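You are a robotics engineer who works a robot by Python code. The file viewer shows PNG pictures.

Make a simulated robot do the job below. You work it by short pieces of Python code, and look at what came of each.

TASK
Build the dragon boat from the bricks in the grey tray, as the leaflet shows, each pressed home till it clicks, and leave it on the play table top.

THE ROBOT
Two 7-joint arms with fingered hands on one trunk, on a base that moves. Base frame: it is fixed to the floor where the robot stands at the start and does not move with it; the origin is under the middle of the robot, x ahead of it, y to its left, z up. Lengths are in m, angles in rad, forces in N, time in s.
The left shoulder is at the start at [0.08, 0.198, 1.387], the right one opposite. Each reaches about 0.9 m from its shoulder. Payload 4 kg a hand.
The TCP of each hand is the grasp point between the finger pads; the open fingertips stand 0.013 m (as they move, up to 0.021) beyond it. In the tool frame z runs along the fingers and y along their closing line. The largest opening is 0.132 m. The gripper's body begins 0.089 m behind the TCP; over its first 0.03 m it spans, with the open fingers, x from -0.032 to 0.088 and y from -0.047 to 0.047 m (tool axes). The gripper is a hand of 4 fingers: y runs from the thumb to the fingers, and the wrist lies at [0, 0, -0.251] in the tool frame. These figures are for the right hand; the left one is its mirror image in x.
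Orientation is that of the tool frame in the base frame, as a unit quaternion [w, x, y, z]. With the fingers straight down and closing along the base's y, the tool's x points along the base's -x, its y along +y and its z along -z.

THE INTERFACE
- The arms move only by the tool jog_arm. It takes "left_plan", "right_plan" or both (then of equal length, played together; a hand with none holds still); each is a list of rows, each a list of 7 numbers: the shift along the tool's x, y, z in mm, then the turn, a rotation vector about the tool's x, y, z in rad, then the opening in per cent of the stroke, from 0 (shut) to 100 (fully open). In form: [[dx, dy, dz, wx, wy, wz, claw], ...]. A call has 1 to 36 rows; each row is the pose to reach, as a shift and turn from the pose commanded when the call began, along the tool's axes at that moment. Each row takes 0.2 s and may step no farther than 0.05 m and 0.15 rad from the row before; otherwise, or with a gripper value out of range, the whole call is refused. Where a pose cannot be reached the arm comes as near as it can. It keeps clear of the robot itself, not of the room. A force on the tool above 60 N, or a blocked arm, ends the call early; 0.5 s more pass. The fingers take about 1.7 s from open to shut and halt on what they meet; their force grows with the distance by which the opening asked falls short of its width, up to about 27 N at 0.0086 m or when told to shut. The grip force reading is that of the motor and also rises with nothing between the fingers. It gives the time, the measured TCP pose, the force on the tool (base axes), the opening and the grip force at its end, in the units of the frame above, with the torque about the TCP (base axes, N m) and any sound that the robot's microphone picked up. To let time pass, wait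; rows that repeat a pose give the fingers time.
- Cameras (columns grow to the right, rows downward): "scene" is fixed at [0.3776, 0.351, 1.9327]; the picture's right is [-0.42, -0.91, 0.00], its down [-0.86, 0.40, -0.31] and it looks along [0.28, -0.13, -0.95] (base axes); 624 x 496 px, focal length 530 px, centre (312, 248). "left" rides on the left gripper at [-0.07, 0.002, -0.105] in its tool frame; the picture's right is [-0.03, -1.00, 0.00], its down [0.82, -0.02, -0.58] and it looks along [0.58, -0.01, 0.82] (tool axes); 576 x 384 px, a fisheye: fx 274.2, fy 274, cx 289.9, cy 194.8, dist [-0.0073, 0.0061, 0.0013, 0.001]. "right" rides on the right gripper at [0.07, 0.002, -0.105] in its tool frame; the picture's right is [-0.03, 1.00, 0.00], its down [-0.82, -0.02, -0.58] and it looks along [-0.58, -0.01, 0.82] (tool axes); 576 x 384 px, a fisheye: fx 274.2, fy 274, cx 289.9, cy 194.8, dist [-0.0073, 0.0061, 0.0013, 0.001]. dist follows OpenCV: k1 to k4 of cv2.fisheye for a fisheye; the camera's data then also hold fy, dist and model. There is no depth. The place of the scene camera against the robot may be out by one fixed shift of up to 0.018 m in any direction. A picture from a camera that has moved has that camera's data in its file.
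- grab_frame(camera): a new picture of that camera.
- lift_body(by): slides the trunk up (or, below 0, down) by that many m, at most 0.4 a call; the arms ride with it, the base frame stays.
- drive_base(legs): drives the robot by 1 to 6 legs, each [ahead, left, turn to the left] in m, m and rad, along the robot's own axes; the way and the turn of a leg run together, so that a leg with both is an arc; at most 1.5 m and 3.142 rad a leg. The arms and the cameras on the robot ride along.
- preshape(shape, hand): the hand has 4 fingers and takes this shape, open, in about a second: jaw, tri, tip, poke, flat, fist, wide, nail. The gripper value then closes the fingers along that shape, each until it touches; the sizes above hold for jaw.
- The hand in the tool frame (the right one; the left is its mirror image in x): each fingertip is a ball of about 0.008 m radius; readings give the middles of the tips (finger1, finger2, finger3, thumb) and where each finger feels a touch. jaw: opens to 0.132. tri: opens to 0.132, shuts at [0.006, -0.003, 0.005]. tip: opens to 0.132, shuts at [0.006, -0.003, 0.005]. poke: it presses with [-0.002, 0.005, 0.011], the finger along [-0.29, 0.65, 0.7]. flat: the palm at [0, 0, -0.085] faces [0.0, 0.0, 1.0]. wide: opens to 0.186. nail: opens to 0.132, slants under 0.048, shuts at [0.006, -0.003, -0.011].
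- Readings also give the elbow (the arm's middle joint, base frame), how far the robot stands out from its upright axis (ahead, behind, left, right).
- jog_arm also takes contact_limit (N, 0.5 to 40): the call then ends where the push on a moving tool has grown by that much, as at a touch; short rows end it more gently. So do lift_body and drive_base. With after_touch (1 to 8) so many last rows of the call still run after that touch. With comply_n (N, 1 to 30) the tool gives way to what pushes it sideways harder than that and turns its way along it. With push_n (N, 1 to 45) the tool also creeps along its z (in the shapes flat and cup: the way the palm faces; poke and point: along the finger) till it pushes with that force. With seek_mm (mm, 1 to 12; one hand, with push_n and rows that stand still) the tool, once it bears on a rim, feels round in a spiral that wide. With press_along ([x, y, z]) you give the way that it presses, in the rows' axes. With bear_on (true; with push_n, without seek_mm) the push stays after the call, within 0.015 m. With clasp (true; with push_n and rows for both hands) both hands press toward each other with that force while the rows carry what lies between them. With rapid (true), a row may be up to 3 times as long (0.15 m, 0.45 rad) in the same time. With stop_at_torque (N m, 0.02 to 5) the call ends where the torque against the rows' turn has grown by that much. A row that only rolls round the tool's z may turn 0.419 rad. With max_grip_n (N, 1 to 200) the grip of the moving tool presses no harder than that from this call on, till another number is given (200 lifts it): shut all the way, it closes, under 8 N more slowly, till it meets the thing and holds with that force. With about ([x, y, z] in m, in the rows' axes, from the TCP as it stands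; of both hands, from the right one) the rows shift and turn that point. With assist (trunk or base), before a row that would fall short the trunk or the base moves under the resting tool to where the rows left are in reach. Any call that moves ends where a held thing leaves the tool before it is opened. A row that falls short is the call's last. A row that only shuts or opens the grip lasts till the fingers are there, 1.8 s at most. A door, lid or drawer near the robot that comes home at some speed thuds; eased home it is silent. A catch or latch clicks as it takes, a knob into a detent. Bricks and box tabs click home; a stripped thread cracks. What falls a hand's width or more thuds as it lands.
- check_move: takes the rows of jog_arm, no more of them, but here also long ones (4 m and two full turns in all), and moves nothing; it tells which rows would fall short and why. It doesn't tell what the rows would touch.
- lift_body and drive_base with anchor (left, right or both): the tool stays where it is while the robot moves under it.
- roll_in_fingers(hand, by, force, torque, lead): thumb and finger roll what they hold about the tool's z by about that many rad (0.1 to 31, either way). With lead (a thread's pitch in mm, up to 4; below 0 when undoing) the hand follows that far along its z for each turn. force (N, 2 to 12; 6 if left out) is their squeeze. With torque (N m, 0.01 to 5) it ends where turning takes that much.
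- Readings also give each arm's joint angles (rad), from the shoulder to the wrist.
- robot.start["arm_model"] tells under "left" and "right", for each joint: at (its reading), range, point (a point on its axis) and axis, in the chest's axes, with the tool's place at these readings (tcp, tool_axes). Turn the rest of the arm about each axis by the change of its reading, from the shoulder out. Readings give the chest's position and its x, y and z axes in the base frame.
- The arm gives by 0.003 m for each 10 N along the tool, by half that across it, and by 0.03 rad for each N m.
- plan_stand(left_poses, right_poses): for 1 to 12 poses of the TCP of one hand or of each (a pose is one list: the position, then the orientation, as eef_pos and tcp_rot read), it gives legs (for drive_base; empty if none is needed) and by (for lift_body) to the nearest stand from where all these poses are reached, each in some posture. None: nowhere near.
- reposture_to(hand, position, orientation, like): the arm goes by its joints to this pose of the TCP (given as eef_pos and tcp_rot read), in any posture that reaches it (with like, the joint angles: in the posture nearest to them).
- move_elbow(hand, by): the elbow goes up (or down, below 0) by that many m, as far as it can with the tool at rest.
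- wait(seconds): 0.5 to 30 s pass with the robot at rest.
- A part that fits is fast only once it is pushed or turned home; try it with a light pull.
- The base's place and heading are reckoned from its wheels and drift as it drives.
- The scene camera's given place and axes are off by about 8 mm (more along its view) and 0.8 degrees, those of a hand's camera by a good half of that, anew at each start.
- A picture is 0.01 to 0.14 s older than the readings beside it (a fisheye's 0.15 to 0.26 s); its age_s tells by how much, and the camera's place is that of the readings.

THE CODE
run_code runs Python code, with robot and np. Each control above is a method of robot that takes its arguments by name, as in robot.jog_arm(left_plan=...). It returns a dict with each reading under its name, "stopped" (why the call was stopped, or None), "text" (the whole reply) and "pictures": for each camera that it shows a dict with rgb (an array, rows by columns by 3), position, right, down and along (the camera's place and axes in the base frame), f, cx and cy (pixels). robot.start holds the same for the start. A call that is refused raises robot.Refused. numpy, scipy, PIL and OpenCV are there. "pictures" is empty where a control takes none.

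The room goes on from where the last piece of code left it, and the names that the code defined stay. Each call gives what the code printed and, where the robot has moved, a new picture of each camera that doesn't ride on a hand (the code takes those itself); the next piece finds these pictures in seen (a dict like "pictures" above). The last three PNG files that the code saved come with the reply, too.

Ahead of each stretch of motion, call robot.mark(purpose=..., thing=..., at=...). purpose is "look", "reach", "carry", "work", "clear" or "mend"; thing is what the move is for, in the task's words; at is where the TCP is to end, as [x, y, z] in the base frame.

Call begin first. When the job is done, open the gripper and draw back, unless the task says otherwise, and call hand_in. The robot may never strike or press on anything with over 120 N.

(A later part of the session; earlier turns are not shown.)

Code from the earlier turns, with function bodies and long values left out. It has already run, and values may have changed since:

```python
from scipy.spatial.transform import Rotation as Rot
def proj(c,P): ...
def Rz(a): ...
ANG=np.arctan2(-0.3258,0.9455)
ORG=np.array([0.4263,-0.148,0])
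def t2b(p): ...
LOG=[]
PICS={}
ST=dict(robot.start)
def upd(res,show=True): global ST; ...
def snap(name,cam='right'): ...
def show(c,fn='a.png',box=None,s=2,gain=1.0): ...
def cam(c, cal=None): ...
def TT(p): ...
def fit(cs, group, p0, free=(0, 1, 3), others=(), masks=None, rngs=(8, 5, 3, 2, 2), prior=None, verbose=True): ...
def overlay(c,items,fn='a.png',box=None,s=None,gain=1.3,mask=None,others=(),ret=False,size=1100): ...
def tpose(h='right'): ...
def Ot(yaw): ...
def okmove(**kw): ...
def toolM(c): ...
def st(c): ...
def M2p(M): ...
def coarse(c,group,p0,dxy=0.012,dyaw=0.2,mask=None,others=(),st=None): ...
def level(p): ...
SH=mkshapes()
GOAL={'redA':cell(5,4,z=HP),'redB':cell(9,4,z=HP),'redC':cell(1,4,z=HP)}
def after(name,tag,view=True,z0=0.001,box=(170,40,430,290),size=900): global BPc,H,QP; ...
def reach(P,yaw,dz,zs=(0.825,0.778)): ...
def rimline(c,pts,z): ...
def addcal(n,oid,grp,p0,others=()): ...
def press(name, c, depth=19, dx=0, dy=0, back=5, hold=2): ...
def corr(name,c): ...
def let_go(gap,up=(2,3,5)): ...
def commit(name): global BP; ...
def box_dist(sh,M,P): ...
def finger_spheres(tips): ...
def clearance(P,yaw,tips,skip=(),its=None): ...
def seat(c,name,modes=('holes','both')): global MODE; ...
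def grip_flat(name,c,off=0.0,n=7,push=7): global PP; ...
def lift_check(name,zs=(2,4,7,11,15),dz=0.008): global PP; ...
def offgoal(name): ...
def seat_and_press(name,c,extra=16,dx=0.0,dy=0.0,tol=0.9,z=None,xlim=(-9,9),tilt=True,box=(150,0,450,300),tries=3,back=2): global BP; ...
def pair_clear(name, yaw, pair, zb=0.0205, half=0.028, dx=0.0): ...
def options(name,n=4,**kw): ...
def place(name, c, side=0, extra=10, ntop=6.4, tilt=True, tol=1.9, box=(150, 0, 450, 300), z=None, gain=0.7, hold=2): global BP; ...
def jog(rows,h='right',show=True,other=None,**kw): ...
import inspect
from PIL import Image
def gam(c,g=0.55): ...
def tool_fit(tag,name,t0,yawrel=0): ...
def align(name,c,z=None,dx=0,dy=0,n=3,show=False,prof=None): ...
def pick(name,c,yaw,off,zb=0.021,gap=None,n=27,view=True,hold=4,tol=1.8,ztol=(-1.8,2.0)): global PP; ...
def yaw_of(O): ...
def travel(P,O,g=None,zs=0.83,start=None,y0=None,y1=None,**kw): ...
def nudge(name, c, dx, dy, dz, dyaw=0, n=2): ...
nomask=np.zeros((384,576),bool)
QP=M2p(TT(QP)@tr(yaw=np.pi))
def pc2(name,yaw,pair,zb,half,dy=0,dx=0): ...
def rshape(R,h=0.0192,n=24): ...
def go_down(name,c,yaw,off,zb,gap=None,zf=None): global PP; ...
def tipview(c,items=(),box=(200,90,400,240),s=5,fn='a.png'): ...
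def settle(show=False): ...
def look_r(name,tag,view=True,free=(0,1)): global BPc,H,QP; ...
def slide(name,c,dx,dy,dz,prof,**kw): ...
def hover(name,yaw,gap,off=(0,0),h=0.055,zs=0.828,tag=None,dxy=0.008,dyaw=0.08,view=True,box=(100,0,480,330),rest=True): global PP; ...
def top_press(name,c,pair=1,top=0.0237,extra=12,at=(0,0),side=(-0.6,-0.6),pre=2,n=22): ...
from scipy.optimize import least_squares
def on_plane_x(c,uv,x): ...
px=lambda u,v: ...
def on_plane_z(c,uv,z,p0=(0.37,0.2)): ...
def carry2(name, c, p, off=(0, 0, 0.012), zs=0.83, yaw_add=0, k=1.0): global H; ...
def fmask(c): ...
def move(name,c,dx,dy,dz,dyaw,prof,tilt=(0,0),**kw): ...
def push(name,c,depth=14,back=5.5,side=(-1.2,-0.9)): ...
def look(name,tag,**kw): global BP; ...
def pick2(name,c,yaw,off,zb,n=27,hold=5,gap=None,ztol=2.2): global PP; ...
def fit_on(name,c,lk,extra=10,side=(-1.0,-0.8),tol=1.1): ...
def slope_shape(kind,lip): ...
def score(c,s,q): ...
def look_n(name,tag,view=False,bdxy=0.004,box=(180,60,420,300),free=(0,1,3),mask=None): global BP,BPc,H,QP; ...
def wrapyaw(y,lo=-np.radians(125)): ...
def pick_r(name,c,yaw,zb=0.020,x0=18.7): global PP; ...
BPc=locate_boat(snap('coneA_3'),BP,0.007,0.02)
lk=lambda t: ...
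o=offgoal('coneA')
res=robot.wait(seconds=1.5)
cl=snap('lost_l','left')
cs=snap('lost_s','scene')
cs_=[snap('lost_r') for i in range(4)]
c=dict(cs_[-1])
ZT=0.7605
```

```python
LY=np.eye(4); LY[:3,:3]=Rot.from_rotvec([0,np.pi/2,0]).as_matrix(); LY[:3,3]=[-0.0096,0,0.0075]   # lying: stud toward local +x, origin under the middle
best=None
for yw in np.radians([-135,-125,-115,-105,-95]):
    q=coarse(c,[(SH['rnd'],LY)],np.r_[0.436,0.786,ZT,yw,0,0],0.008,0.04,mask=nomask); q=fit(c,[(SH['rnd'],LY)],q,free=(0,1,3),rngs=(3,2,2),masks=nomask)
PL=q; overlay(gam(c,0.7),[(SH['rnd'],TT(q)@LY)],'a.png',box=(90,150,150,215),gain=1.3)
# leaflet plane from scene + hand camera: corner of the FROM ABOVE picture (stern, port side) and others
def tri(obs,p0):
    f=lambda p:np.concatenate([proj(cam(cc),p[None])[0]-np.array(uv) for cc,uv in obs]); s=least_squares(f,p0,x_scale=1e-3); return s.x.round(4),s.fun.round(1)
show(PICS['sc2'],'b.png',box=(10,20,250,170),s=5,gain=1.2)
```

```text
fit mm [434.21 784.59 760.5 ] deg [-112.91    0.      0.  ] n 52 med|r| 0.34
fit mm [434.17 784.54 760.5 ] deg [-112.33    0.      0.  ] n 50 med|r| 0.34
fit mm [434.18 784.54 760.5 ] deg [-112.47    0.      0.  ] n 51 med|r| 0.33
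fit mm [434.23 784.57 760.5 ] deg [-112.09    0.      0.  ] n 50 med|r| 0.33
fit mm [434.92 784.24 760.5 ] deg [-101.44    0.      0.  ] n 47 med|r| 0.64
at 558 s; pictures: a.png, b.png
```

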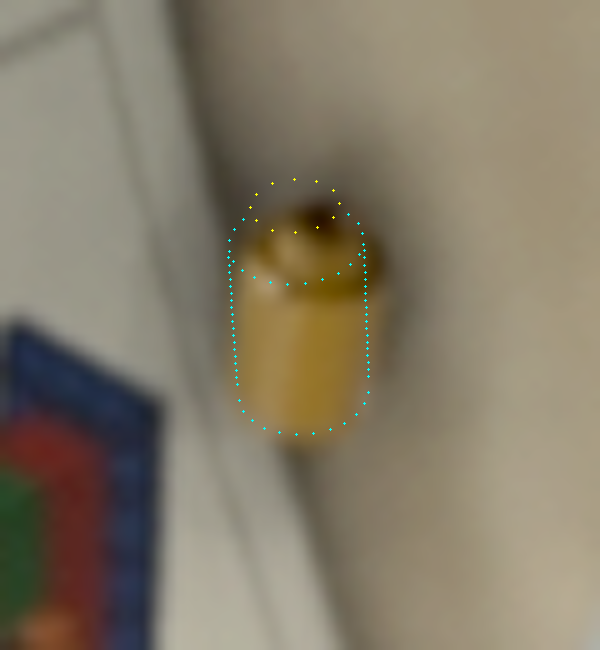

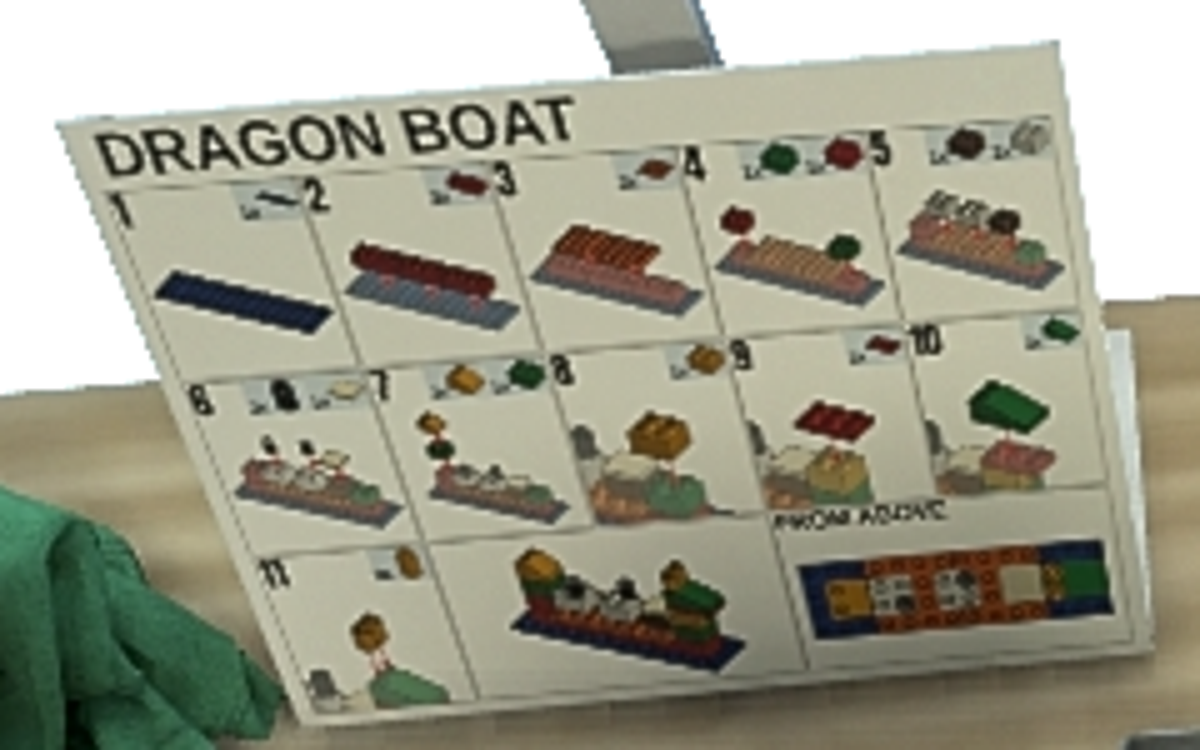

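```python
PL=fit(c,[(SH['rnd'],LY)],np.r_[0.4342,0.7846,ZT,np.radians(-112.4),0,0],free=(0,1,3),rngs=(2,2),masks=nomask)
sc=PICS['sc2']; pts=[]
for h,s in[((46.7,168.3),(170,133.2)),((82.3,150.7),(173,148)),((22.7,190.7),(163.6,122.4)),((99,151),(171.2,154)),((87.3,302.7),(95.6,128.2))]:
    p,r=tri([(c,np.array(h)-0.5),(sc,np.array(s)-0.5)],np.array([0.47,0.75,0.8])); print(p,r); pts.append(p)
pts=np.array(pts); A=np.c_[np.ones(5),pts[:,2]-ZT]; co=np.linalg.lstsq(A,pts[:,0],rcond=None)[0]; print('u=',co,'lean',np.degrees(np.arctan(co[1])))
def on_leaf(uv):
    f=lambda p:proj(cam(sc),np.array([[co[0]+co[1]*(p[1]-ZT),p[0],p[1]]]))[0]-np.array(uv); x=least_squares(f,[0.75,0.9],x_scale=1e-3).x; return np.round([co[0]+co[1]*(x[1]-ZT),x[0],x[1]],3)
for uv in[(21.5,44),(221,28),(70,165),(240,150)]: print(on_leaf(uv))
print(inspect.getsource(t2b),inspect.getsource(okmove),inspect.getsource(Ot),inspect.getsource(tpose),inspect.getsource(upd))
print(ST['robot x, y, heading'],ST['chest position'],ST['trunk travel left (down, up)'],ST['stands out'],ST['right_elbow'],ST['left_eef_pos'])
import json; print(json.dumps(robot.start['arm_model']['right'],default=lambda x:np.round(x,4).tolist()))
```

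```text
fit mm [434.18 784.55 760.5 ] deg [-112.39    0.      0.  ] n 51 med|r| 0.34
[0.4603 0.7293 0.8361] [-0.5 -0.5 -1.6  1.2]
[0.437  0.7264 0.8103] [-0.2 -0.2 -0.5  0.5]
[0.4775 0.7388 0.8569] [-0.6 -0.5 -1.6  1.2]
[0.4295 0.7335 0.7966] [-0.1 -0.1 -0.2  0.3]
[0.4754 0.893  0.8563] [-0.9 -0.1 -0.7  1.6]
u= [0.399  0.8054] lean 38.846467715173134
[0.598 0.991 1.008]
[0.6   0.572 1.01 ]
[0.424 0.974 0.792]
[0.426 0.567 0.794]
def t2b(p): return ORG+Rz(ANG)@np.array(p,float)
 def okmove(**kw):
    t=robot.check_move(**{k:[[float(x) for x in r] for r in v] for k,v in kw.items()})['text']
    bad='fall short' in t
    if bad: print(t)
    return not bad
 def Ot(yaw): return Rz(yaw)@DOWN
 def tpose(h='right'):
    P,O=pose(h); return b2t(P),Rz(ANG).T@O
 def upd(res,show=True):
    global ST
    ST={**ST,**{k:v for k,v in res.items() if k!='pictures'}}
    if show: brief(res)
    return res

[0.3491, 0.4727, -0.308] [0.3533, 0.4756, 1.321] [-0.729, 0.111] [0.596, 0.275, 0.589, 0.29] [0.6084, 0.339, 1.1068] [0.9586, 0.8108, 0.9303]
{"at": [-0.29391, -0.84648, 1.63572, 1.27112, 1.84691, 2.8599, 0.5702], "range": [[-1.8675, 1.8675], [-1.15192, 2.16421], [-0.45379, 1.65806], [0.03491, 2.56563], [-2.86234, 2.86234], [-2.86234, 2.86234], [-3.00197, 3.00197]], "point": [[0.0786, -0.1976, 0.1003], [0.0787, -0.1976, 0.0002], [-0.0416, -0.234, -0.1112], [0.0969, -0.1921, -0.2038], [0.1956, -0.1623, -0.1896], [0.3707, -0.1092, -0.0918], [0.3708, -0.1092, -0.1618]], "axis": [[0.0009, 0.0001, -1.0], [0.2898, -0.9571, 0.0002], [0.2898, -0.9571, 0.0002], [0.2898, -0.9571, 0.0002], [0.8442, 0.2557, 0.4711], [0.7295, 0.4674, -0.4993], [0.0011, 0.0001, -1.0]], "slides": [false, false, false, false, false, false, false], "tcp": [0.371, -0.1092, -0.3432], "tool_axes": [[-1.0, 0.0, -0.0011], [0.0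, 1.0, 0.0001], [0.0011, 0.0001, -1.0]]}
at 558 s; pictures: none, as the robot has not moved
```

```python
q=fit(c,[(SH['rnd'],LY)],PL,free=(0,1,2,3),rngs=(2,2,2),masks=nomask)
corn=np.array([(21.3,44.2),(221.3,28.3),(70.3,165.0),(240.3,150.0)])-0.0
cn=np.array([(58,123),(1057,42),(303,726),(1150,650)])/5+[10,20]-0.5
def rect(x):
    u0,v0,yaw,w,h,lean=x; e1=Rz(yaw)@[0,1,0]; e2=Rz(yaw)@[np.sin(lean),0,np.cos(lean)]; o=np.array([u0,v0,ZT])
    return np.array([o+w*e1+h*e2,o+h*e2,o+w*e1,o])
s=least_squares(lambda x:(proj(cam(sc),rect(x))-cn).ravel(),[0.45,0.57,0,0.42,0.29,0.6],x_scale=[1e-3,1e-3,1e-2,1e-3,1e-3,1e-2]); print(s.x.round(4),np.degrees(s.x[5]),s.fun.round(1)); LEAF=s.x
# lean from the hand picture: FROM ABOVE plate is 14 x 4
hp=np.array([(46.7,168.3),(82.3,150.7),(99,151),(22.7,190.7),(87.3,302.7),(134,262)])-0.5
for lean in(20,25,30,35,40,45):
    out=[]
    for uv in hp:
        f=lambda p:proj(cam(c),np.array([[0.451+p[1]*np.sin(np.radians(lean)),p[0],ZT+p[1]*np.cos(np.radians(lean))]]))[0]-uv
        out.append((least_squares(f,[0.75,0.05],x_scale=1e-3).x*1000).round(1).tolist())
    print(lean,out)
```

```text
fit mm [433.5  783.85 761.37] deg [-112.46    0.      0.  ] n 50 med|r| 0.32
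[0.4463 0.5709 0.0102 0.4165 0.2945 0.5394] 30.90691075699954 [ 0.  -0.1 -0.2  0.1 -0.  -0.   0.2 -0. ]
20 [[737.5, 68.5], [740.2, 27.1], [749.5, 8.0], [743.1, 97.8], [905.5, 95.5], [915.6, 6.3]]
25 [[740.0, 66.9], [741.2, 26.1], [749.8, 7.6], [747.0, 96.5], [914.9, 94.3], [916.3, 6.1]]
30 [[742.5, 65.9], [742.1, 25.3], [750.1, 7.3], [750.8, 96.1], [924.1, 93.7], [916.8, 5.8]]
35 [[744.8, 65.4], [743.0, 24.8], [750.4, 7.2], [754.6, 96.3], [933.3, 93.9], [917.4, 5.7]]
40 [[747.2, 65.4], [743.9, 24.5], [750.6, 7.0], [758.5, 97.3], [942.6, 94.8], [917.9, 5.6]]
45 [[749.6, 65.9], [744.8, 24.3], [750.9, 6.9], [762.4, 99.1], [952.1, 96.4], [918.4, 5.5]]
at 558 s; pictures: none, as the robot has not moved
```

```python
def bpose(P,O):
    q=Rot.from_matrix(Rz(ANG)@O).as_quat(); return [*map(float,t2b(P)),float(q[3]),*map(float,q[:3])]
hy=np.radians(-18); Ppick=PL[:3]+Rz(hy)@[-0.018,0,0]+[0,0,0.0143]
def Ohor(yaw):  # tool z along yaw (horizontal), tool x up
    z=Rz(yaw)@[1,0,0]; x=np.array([0,0,1.]); return np.c_[x,np.cross(z,x),z]
BP=level(BPc); BP[2]=0.7595; print(BP)
Oh=Ohor(BP[3]+np.pi/2); Pg=(TT(BP)@GOAL['coneA'])[:3,3]+[0,0,0.012]; Ph=Pg-Oh@[-0.018,0,-0.0105]
Ptray=np.array([0.24,0.48,0.778])
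for nm,ps in[('pick',[bpose(Ppick,Ot(hy))]),('pick+up',[bpose(Ppick,Ot(hy)),bpose(Ppick+[-0.02,0,0.12],Ot(hy))]),('hor',[bpose(Ph,Oh)]),('all',[bpose(Ppick,Ot(hy)),bpose(Ppick+[-0.02,0,0.1],Ot(hy)),bpose(Ptray,Ot(0)),bpose(Ph,Oh),bpose(Ph+[0,0,0.04],Oh)])]:
    r=robot.plan_stand(right_poses=ps); print(nm,r['text'][:400])
r=robot.plan_stand(left_poses=[bpose(Ppick,Ot(hy))]); print('left',r['text'][:400])
def chk(P,O,h='right'):
    P0,O0=tpose(h); row=[*(O0.T@(P-P0)*1000),*Rot.from_matrix(O0.T@O).as_rotvec(),0]
    return robot.check_move(**{h+'_plan':[[float(x) for x in row]]})['text']
print(chk(Ppick,Ot(hy))); print(chk(Ph,Oh))
```

```text
[0.1989 0.6692 0.7595 0.1168 0.     0.    ]
pick legs: [[0.225, 0.15, 0.0]]
by: -0.1
pick+up legs: [[0.225, 0.15, 0.0]]
by: -0.1
hor legs: []
by: -0.3
all legs: [[0.225, 0.15, 0.0]]
by: -0.1
left legs: [[0.15, -0.075, 0.0]]
by: -0.1
right hand would fall short: row 1 (row 1: the arm is stretched; short by 0.149 m and 1.501 rad; no clear posture reaches the last pose from here; it does with the base 0.2 m ahead and 0.0 to the left and the trunk moved by -0.15; with assist the robot looks for a place from which the rows are in reach)
right fingertips at the last pose, as now bent (base frame): [[1.066, 0.476, 0.771], [1.096, 0.456, 0.77], [1.09, 0.448, 0.77], [1.061, 0.468, 0.77]]
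right hand would fall short: row 1 (row 1: joint 5 at its end (1 is at the shoulder); short by 0.009 m and 1.78 rad; the last pose is in reach with the trunk moved by -0.1 m; with assist the robot looks for a place from which the rows are in reach)
right fingertips at the last pose, as now bent (base frame): [[0.91, 0.426, 0.897], [0.912, 0.426, 0.861], [0.902, 0.428, 0.861], [0.901, 0.429, 0.897]]
at 558 s; pictures: scene
```

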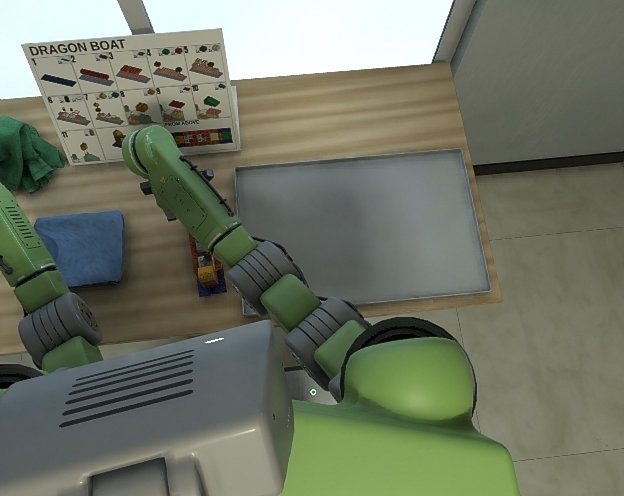

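```python
ims=[]
for k in('left','right'):
    ims.append(np.clip(np.asarray(robot.start['pictures'][k]['rgb'])*1.2,0,255).astype(np.uint8))
row1=np.hstack(ims); row2=np.hstack([np.clip(PICS[k]['rgb']*1.2,0,255).astype(np.uint8) for k in('d0','d0l')])
Image.fromarray(np.vstack([row1,row2])).resize((1500,1000),Image.BICUBIC).save('a.png')
Image.fromarray(np.asarray(robot.start['pictures']['scene']['rgb']).astype(np.uint8)).resize((1248,992),Image.BICUBIC).save('b.png')
ims=[np.clip(gam(PICS[k],0.8)['rgb']*1.1,0,255).astype(np.uint8) for k in('whiteA_0','blackA_0','whiteB_p4','gold_0')]
Image.fromarray(np.vstack([np.hstack(ims[:2]),np.hstack(ims[2:])])).resize((1500,1000),Image.BICUBIC).save('c.png')
print(robot.start['text'][:1500] if 'text' in robot.start else robot.start.keys())
```

```text
clock: 0.0
left_eef_pos: [0.3624, 0.1384, 1.0199]
left_tcp_rot: [0.0, 0.0, 1.0, -0.001]
left_force: [0.3, -0.5, 0.7]
left_moment: [0.0, -0.02, 0.01]
left_finger_gap: 0.1317
left_finger_force: 0.1
left_shape: jaw
left_fingertips: [[-0.0181, 0.0737, 0.005], [0.0177, 0.0745, 0.0047], [0.0181, -0.0748, 0.0054], [-0.0181, -0.0742, 0.0055]]
left_joint angles: [-0.206, -0.899, 1.545, 1.382, 1.957, 2.742, -2.55]
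left_elbow: [0.0763, 0.1984, 1.1725]
right_eef_pos: [0.3736, -0.1088, 1.0425]
right_tcp_rot: [0.0, 0.0, 1.0, 0.0]
right_force: [1.1, -0.3, -0.1]
right_moment: [0.0, 0.03, 0.02]
right_finger_gap: 0.1317
right_finger_force: 0.1
right_shape: jaw
right_fingertips: [[0.0182, 0.0736, 0.0049], [-0.0181, 0.0739, 0.0047], [-0.0174, -0.0738, 0.0048], [0.0176, -0.074, 0.0056]]
right_joint angles: [-0.293, -0.846, 1.635, 1.271, 1.847, 2.861, 0.571]
right_elbow: [0.1011, -0.1892, 1.1829]
trunk travel left (down, up): [-0.796, 0.044]
robot x, y, heading: [0.0004, 0.0013, -0.002]
stands out: [0.458, 0.275, 0.288, 0.302]
chest position: [0.0006, 0.0002, 1.3859]
chest axes: [[1.0, 0.0, -0.0009], [0.0, 1.0, -0.0001], [0.0009, 0.0001, 1.0]]
at 558 s; pictures: a.png, b.png, c.png
```

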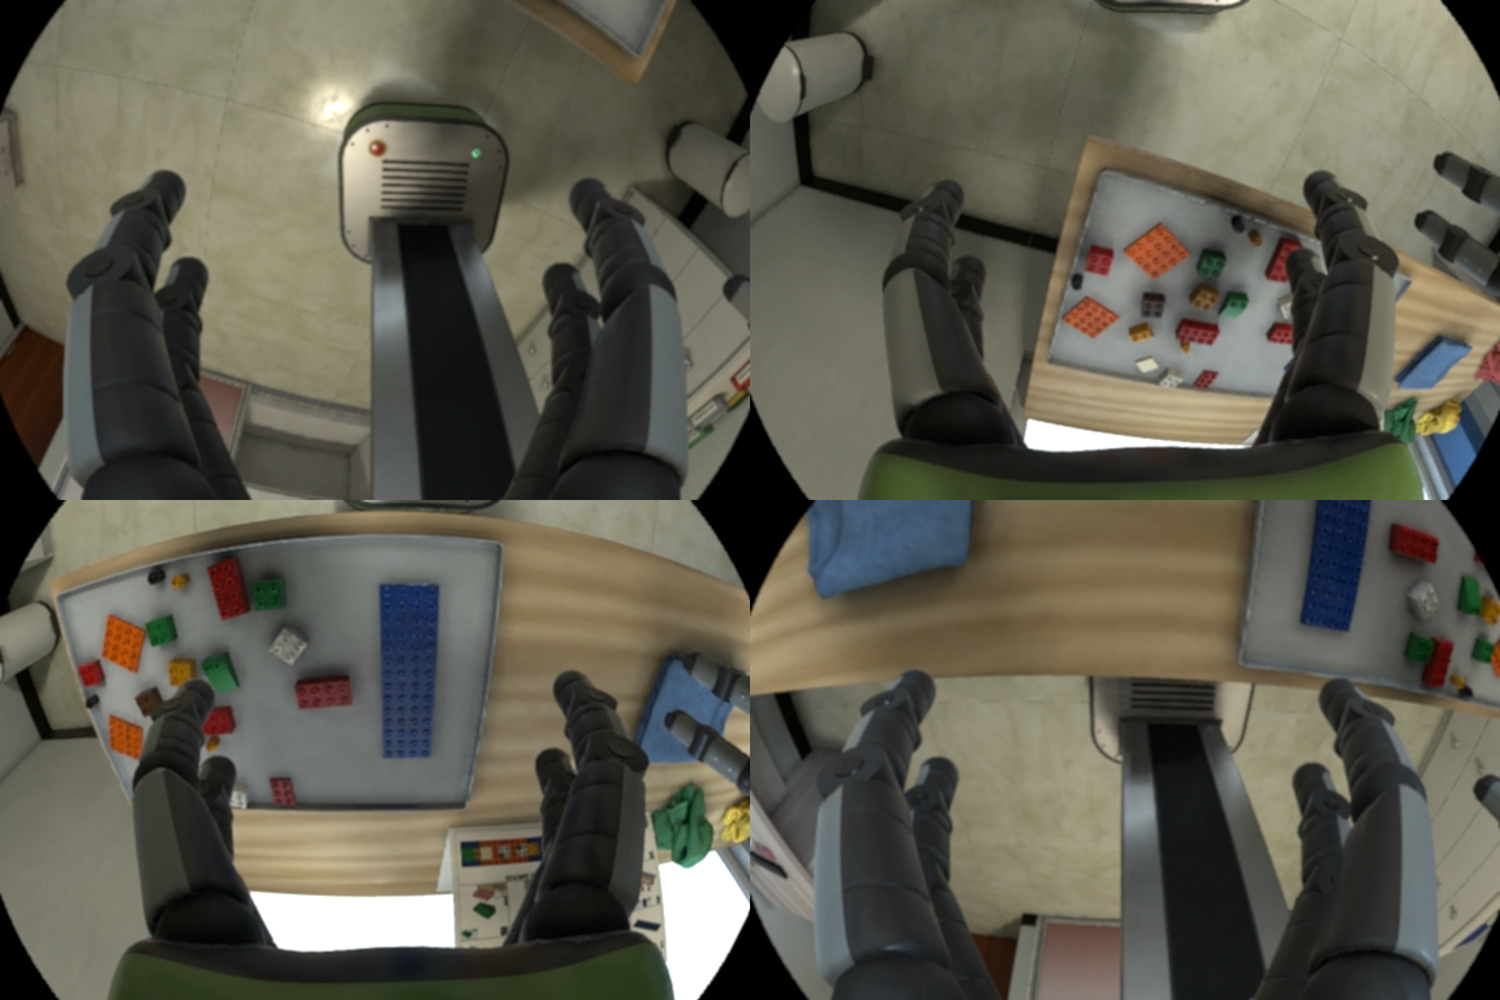

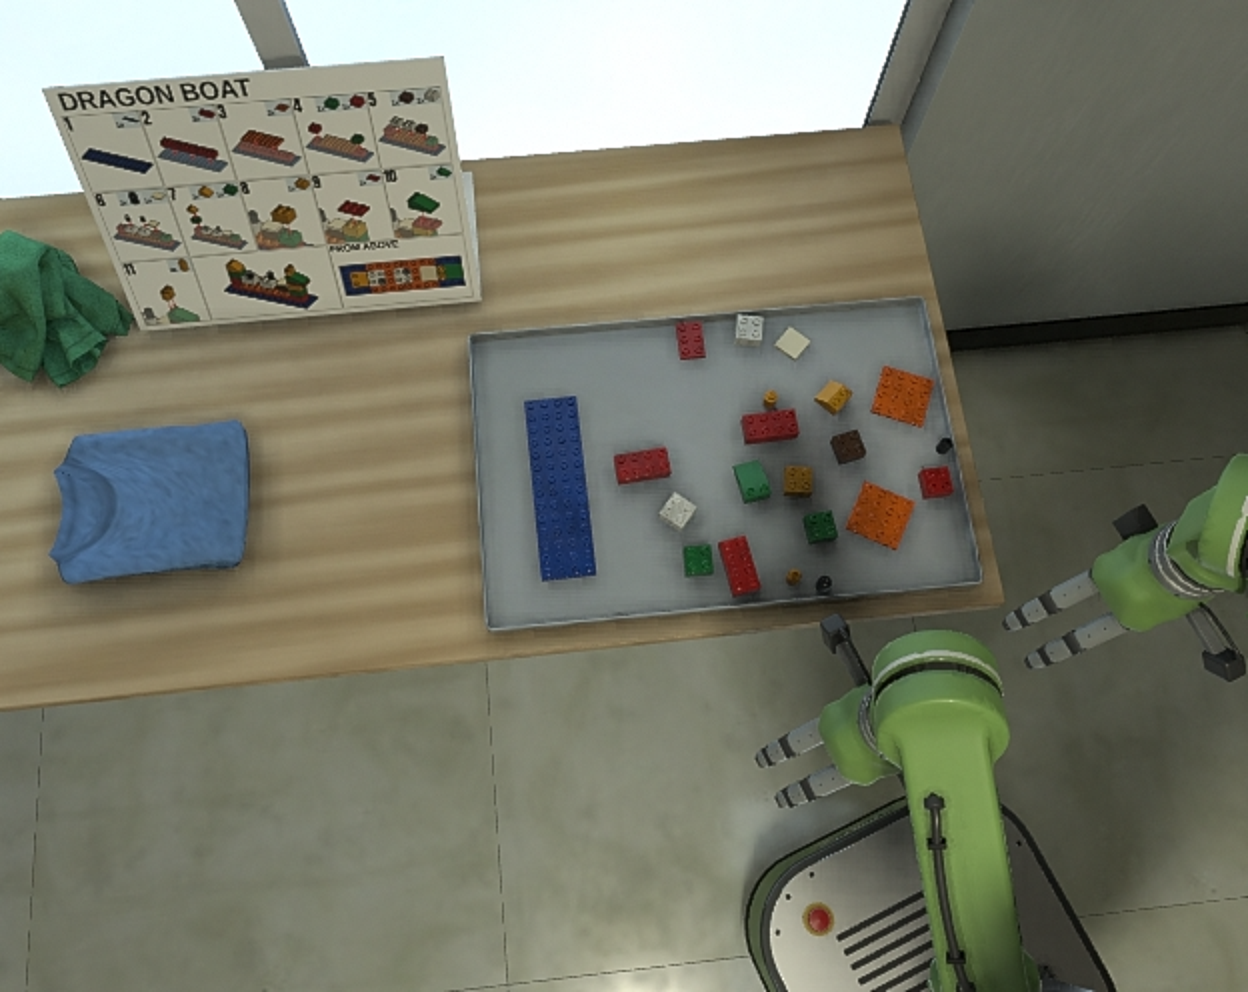

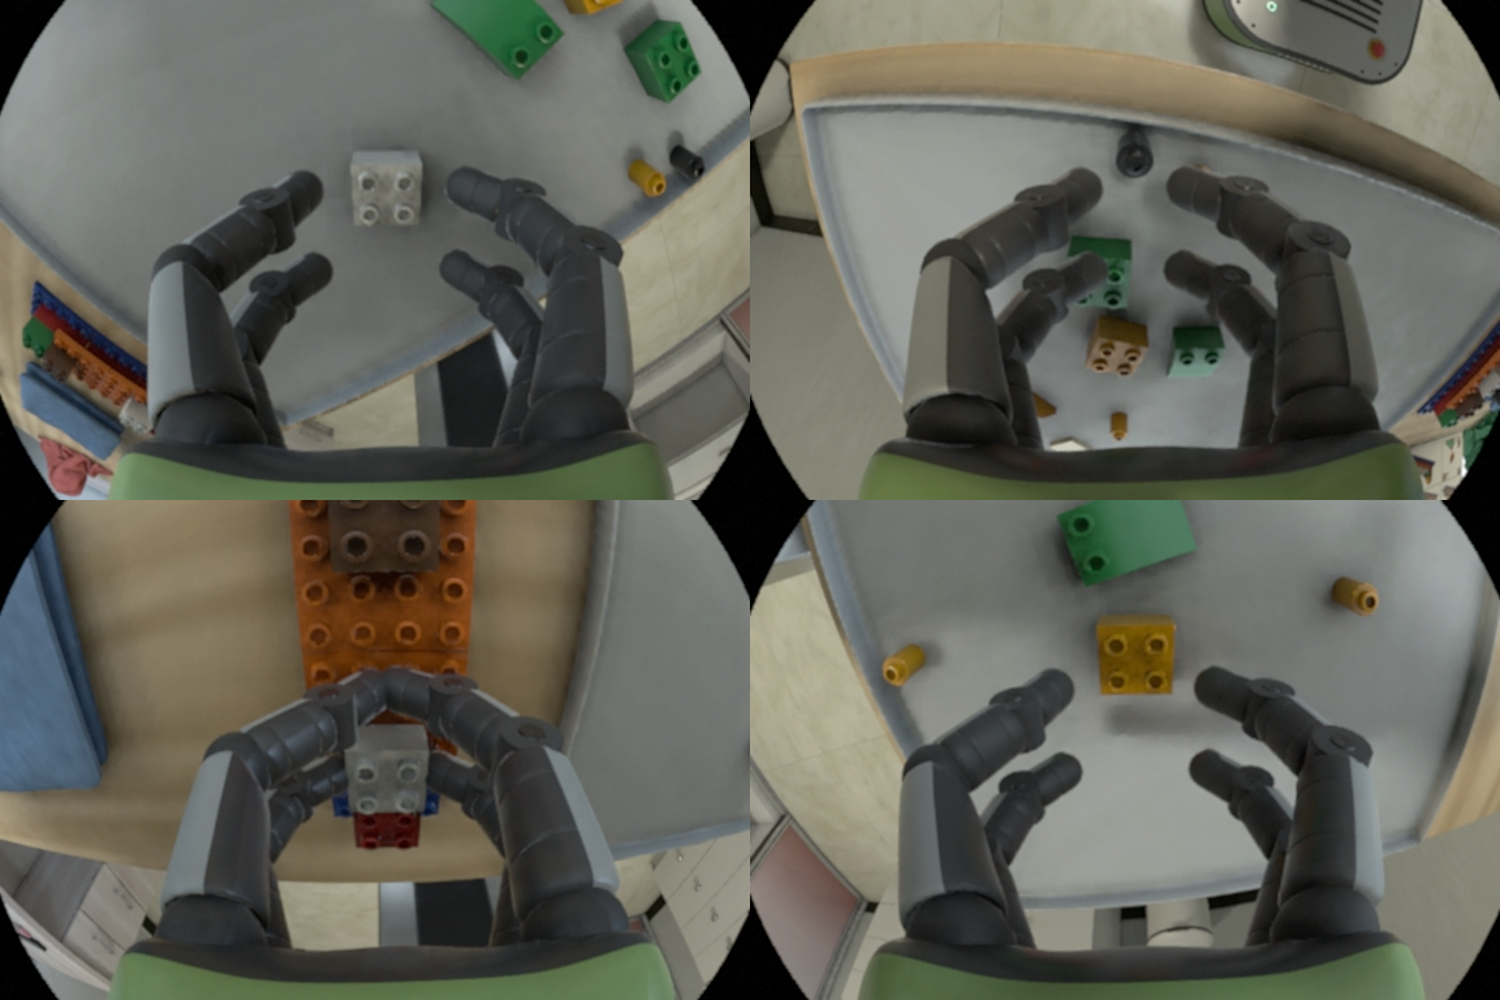

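```python
import inspect
r=snap('s0')
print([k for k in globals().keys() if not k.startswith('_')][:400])
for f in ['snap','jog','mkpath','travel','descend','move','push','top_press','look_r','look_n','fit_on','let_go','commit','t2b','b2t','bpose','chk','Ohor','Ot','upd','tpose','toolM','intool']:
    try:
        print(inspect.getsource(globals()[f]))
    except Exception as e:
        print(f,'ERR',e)
```

```text
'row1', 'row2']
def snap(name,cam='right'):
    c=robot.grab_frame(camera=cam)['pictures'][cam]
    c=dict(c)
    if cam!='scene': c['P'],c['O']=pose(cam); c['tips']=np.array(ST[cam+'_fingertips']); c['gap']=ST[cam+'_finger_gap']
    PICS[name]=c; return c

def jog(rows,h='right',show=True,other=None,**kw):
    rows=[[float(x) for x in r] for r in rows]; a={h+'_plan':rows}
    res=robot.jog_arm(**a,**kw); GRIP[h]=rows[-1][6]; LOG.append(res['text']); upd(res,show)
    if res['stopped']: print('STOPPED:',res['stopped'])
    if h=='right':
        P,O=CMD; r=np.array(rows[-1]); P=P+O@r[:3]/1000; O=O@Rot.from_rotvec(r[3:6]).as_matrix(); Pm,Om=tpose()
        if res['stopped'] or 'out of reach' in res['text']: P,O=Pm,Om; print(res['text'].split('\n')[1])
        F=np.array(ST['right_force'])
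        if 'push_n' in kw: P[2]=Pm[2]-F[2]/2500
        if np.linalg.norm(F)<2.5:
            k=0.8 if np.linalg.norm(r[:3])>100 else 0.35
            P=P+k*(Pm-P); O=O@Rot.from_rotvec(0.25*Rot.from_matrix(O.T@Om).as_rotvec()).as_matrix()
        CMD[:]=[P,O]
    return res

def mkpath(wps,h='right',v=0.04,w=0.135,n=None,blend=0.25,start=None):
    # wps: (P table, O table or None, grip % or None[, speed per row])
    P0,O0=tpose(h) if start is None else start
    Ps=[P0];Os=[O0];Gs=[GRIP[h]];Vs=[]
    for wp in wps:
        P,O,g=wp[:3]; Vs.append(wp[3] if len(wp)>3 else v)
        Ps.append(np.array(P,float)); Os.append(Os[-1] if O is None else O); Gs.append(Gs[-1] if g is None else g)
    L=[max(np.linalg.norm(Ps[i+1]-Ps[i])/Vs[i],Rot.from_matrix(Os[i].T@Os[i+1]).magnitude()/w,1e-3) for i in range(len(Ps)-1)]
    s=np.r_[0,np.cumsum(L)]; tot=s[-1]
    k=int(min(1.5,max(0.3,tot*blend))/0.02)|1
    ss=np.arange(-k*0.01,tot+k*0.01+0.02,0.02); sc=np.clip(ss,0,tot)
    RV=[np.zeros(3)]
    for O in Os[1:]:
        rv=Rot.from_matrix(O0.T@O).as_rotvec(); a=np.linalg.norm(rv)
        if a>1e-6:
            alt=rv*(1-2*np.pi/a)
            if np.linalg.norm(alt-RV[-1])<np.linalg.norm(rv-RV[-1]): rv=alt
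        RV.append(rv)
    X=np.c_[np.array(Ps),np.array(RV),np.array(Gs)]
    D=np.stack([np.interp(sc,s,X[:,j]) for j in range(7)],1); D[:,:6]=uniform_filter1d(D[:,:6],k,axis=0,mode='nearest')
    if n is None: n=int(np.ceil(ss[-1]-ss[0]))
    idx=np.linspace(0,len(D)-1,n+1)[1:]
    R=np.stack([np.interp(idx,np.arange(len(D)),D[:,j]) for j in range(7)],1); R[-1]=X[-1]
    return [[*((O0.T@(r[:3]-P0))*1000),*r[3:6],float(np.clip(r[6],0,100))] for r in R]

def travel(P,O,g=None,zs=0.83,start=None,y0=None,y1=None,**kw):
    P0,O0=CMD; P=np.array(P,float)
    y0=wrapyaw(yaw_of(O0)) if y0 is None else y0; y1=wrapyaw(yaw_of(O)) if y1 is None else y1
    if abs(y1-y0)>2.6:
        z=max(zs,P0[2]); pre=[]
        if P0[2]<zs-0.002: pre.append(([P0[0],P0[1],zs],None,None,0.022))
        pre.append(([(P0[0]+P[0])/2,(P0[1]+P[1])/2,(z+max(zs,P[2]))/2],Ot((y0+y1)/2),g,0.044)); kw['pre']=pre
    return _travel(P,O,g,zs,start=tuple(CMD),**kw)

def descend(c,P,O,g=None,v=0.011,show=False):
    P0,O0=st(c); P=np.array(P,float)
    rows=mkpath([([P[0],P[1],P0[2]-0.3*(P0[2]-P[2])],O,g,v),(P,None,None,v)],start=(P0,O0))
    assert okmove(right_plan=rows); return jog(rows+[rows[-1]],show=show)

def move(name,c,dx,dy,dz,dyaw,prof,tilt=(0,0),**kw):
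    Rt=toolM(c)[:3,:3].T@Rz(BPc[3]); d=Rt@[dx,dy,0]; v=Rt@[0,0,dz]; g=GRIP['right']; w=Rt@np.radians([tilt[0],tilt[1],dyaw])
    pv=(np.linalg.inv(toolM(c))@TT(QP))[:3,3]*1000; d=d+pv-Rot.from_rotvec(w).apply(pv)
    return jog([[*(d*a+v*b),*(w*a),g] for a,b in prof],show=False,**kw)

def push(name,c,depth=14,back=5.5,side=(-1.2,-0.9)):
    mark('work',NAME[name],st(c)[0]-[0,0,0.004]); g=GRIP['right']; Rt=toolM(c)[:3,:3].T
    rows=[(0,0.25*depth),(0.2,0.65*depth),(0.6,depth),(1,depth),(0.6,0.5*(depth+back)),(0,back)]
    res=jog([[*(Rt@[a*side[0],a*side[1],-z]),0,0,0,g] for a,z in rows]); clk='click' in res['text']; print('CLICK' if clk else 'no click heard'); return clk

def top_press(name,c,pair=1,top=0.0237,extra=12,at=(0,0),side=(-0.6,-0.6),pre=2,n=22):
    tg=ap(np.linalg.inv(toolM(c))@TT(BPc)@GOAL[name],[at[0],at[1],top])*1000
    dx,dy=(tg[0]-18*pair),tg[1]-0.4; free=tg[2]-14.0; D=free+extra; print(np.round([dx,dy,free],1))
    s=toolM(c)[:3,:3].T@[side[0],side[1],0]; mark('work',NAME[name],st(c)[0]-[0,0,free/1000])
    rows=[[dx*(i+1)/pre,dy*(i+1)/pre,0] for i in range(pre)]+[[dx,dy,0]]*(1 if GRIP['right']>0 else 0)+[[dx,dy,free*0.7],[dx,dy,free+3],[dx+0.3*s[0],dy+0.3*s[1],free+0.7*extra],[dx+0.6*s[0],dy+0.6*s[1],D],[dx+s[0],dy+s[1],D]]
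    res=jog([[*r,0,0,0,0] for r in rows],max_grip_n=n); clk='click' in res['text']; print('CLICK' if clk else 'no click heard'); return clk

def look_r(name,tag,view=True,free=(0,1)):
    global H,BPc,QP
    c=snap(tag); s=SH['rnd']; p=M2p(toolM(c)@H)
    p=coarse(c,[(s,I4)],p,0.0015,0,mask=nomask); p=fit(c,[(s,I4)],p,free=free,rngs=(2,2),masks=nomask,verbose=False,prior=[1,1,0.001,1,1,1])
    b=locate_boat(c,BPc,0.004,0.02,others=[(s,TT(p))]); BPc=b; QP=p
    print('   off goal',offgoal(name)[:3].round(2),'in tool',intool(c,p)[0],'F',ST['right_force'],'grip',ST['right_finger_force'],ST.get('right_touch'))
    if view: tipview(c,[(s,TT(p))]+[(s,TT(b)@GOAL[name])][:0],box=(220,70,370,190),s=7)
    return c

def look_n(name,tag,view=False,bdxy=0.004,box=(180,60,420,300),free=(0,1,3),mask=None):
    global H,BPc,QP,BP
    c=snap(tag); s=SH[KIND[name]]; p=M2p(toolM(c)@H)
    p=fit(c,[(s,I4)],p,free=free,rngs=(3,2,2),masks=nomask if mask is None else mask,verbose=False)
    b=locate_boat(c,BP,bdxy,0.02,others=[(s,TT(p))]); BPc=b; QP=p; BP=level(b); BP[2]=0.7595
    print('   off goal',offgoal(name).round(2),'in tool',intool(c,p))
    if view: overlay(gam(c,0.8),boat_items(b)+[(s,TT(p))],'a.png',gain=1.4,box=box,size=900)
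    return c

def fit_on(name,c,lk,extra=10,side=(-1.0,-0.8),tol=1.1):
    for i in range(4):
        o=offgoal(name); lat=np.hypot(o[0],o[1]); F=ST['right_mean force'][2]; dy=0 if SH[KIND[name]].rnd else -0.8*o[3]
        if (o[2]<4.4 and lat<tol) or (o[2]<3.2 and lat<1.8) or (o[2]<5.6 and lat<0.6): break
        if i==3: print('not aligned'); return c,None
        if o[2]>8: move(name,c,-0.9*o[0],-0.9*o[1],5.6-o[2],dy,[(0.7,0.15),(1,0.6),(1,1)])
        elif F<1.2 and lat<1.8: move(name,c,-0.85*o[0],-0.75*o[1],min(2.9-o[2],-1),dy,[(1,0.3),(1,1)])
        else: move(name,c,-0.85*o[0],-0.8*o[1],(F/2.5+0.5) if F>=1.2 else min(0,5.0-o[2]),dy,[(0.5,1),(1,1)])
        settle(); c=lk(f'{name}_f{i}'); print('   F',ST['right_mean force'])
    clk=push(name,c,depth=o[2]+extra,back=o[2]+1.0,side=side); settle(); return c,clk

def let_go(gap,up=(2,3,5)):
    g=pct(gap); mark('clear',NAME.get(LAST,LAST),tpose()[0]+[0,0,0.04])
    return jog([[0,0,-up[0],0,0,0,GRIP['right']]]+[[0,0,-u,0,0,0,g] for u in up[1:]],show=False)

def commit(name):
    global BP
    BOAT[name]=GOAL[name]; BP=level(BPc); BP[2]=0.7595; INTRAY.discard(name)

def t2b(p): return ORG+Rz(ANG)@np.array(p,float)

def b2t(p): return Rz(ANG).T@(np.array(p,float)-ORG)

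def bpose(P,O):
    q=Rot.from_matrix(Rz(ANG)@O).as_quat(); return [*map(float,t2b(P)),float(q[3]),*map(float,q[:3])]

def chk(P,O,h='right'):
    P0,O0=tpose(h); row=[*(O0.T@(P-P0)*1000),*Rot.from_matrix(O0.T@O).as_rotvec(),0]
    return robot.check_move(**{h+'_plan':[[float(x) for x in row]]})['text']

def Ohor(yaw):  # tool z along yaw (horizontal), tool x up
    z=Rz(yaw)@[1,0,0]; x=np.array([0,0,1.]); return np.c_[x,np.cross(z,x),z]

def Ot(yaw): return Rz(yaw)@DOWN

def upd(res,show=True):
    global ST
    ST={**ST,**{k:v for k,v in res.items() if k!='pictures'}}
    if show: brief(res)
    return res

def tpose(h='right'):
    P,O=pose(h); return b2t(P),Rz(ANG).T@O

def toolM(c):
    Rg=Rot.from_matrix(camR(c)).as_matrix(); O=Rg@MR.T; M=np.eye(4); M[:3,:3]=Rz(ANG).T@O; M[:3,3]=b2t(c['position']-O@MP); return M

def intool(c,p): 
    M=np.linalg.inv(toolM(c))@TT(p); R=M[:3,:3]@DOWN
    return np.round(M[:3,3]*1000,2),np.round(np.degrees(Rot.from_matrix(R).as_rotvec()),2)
at 558 s; pictures: none, as the robot has not moved
```

```python
cs=snap('sc0','scene')
from PIL import Image
Image.fromarray(cs['rgb']).resize((1248,992),Image.LANCZOS).save('a.png')
Image.fromarray(r['rgb']).resize((1152,768),Image.LANCZOS).save('b.png')
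cl=snap('l0','left'); Image.fromarray(cl['rgb']).resize((1152,768),Image.LANCZOS).save('c.png')
print(LOG[-1]); print(ORG,ANG)
```

```text
clock: 558.4
left_eef_pos: [0.9586, 0.8108, 0.9303]
left_tcp_rot: [0.0, -0.08, 0.975, 0.206]
left_force: [-0.1, 0.7, -0.4]
left_mean force: [-0.12, -0.03, 0.08]
left_moment: [0.04, 0.02, -0.01]
left_finger_gap: 0.1317
left_finger_force: 0.1
left_shape: jaw
left_fingertips: [[-0.0181, 0.0737, 0.005], [0.0177, 0.0745, 0.0047], [0.0181, -0.0748, 0.0054], [-0.0181, -0.0742, 0.0055]]
left_joint angles: [0.456, 0.094, 0.977, 0.81, 1.873, 2.3, -2.517]
left_elbow: [0.6624, 0.6655, 1.1003]
right_eef_pos: [0.9032, 0.4314, 0.8665]
right_tcp_rot: [0.0, -0.637, 0.771, 0.002]
right_force: [0.4, 0.4, -0.2]
right_mean force: [-0.03, -0.03, 0.14]
right_moment: [0.02, -0.04, 0.02]
right_finger_gap: 0.0001
right_finger_force: 21.4
right_shape: jaw
right_fingertips: [[0.0187, 0.0031, 0.0036], [-0.0176, 0.0051, 0.0056], [-0.0181, -0.0049, 0.0045], [0.0185, -0.0054, 0.0055]]
right_joint angles: [-0.611, 0.627, 0.288, 0.806, 2.41, 2.129, -0.239]
right_elbow: [0.6084, 0.339, 1.1068]
trunk travel left (down, up): [-0.729, 0.111]
robot x, y, heading: [0.3491, 0.4727, -0.308]
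stands out: [0.596, 0.275, 0.589, 0.29]
chest position: [0.3533, 0.4756, 1.321]
chest axes: [[0.953, -0.303, -0.0027], [0.303, 0.953, -0.0016], [0.0031, 0.0007, 1.0]]
stops so far: 1
[ 0.4263 -0.148   0.    ] -0.33183780672017726
at 558 s; pictures: a.png, b.png, c.png
```

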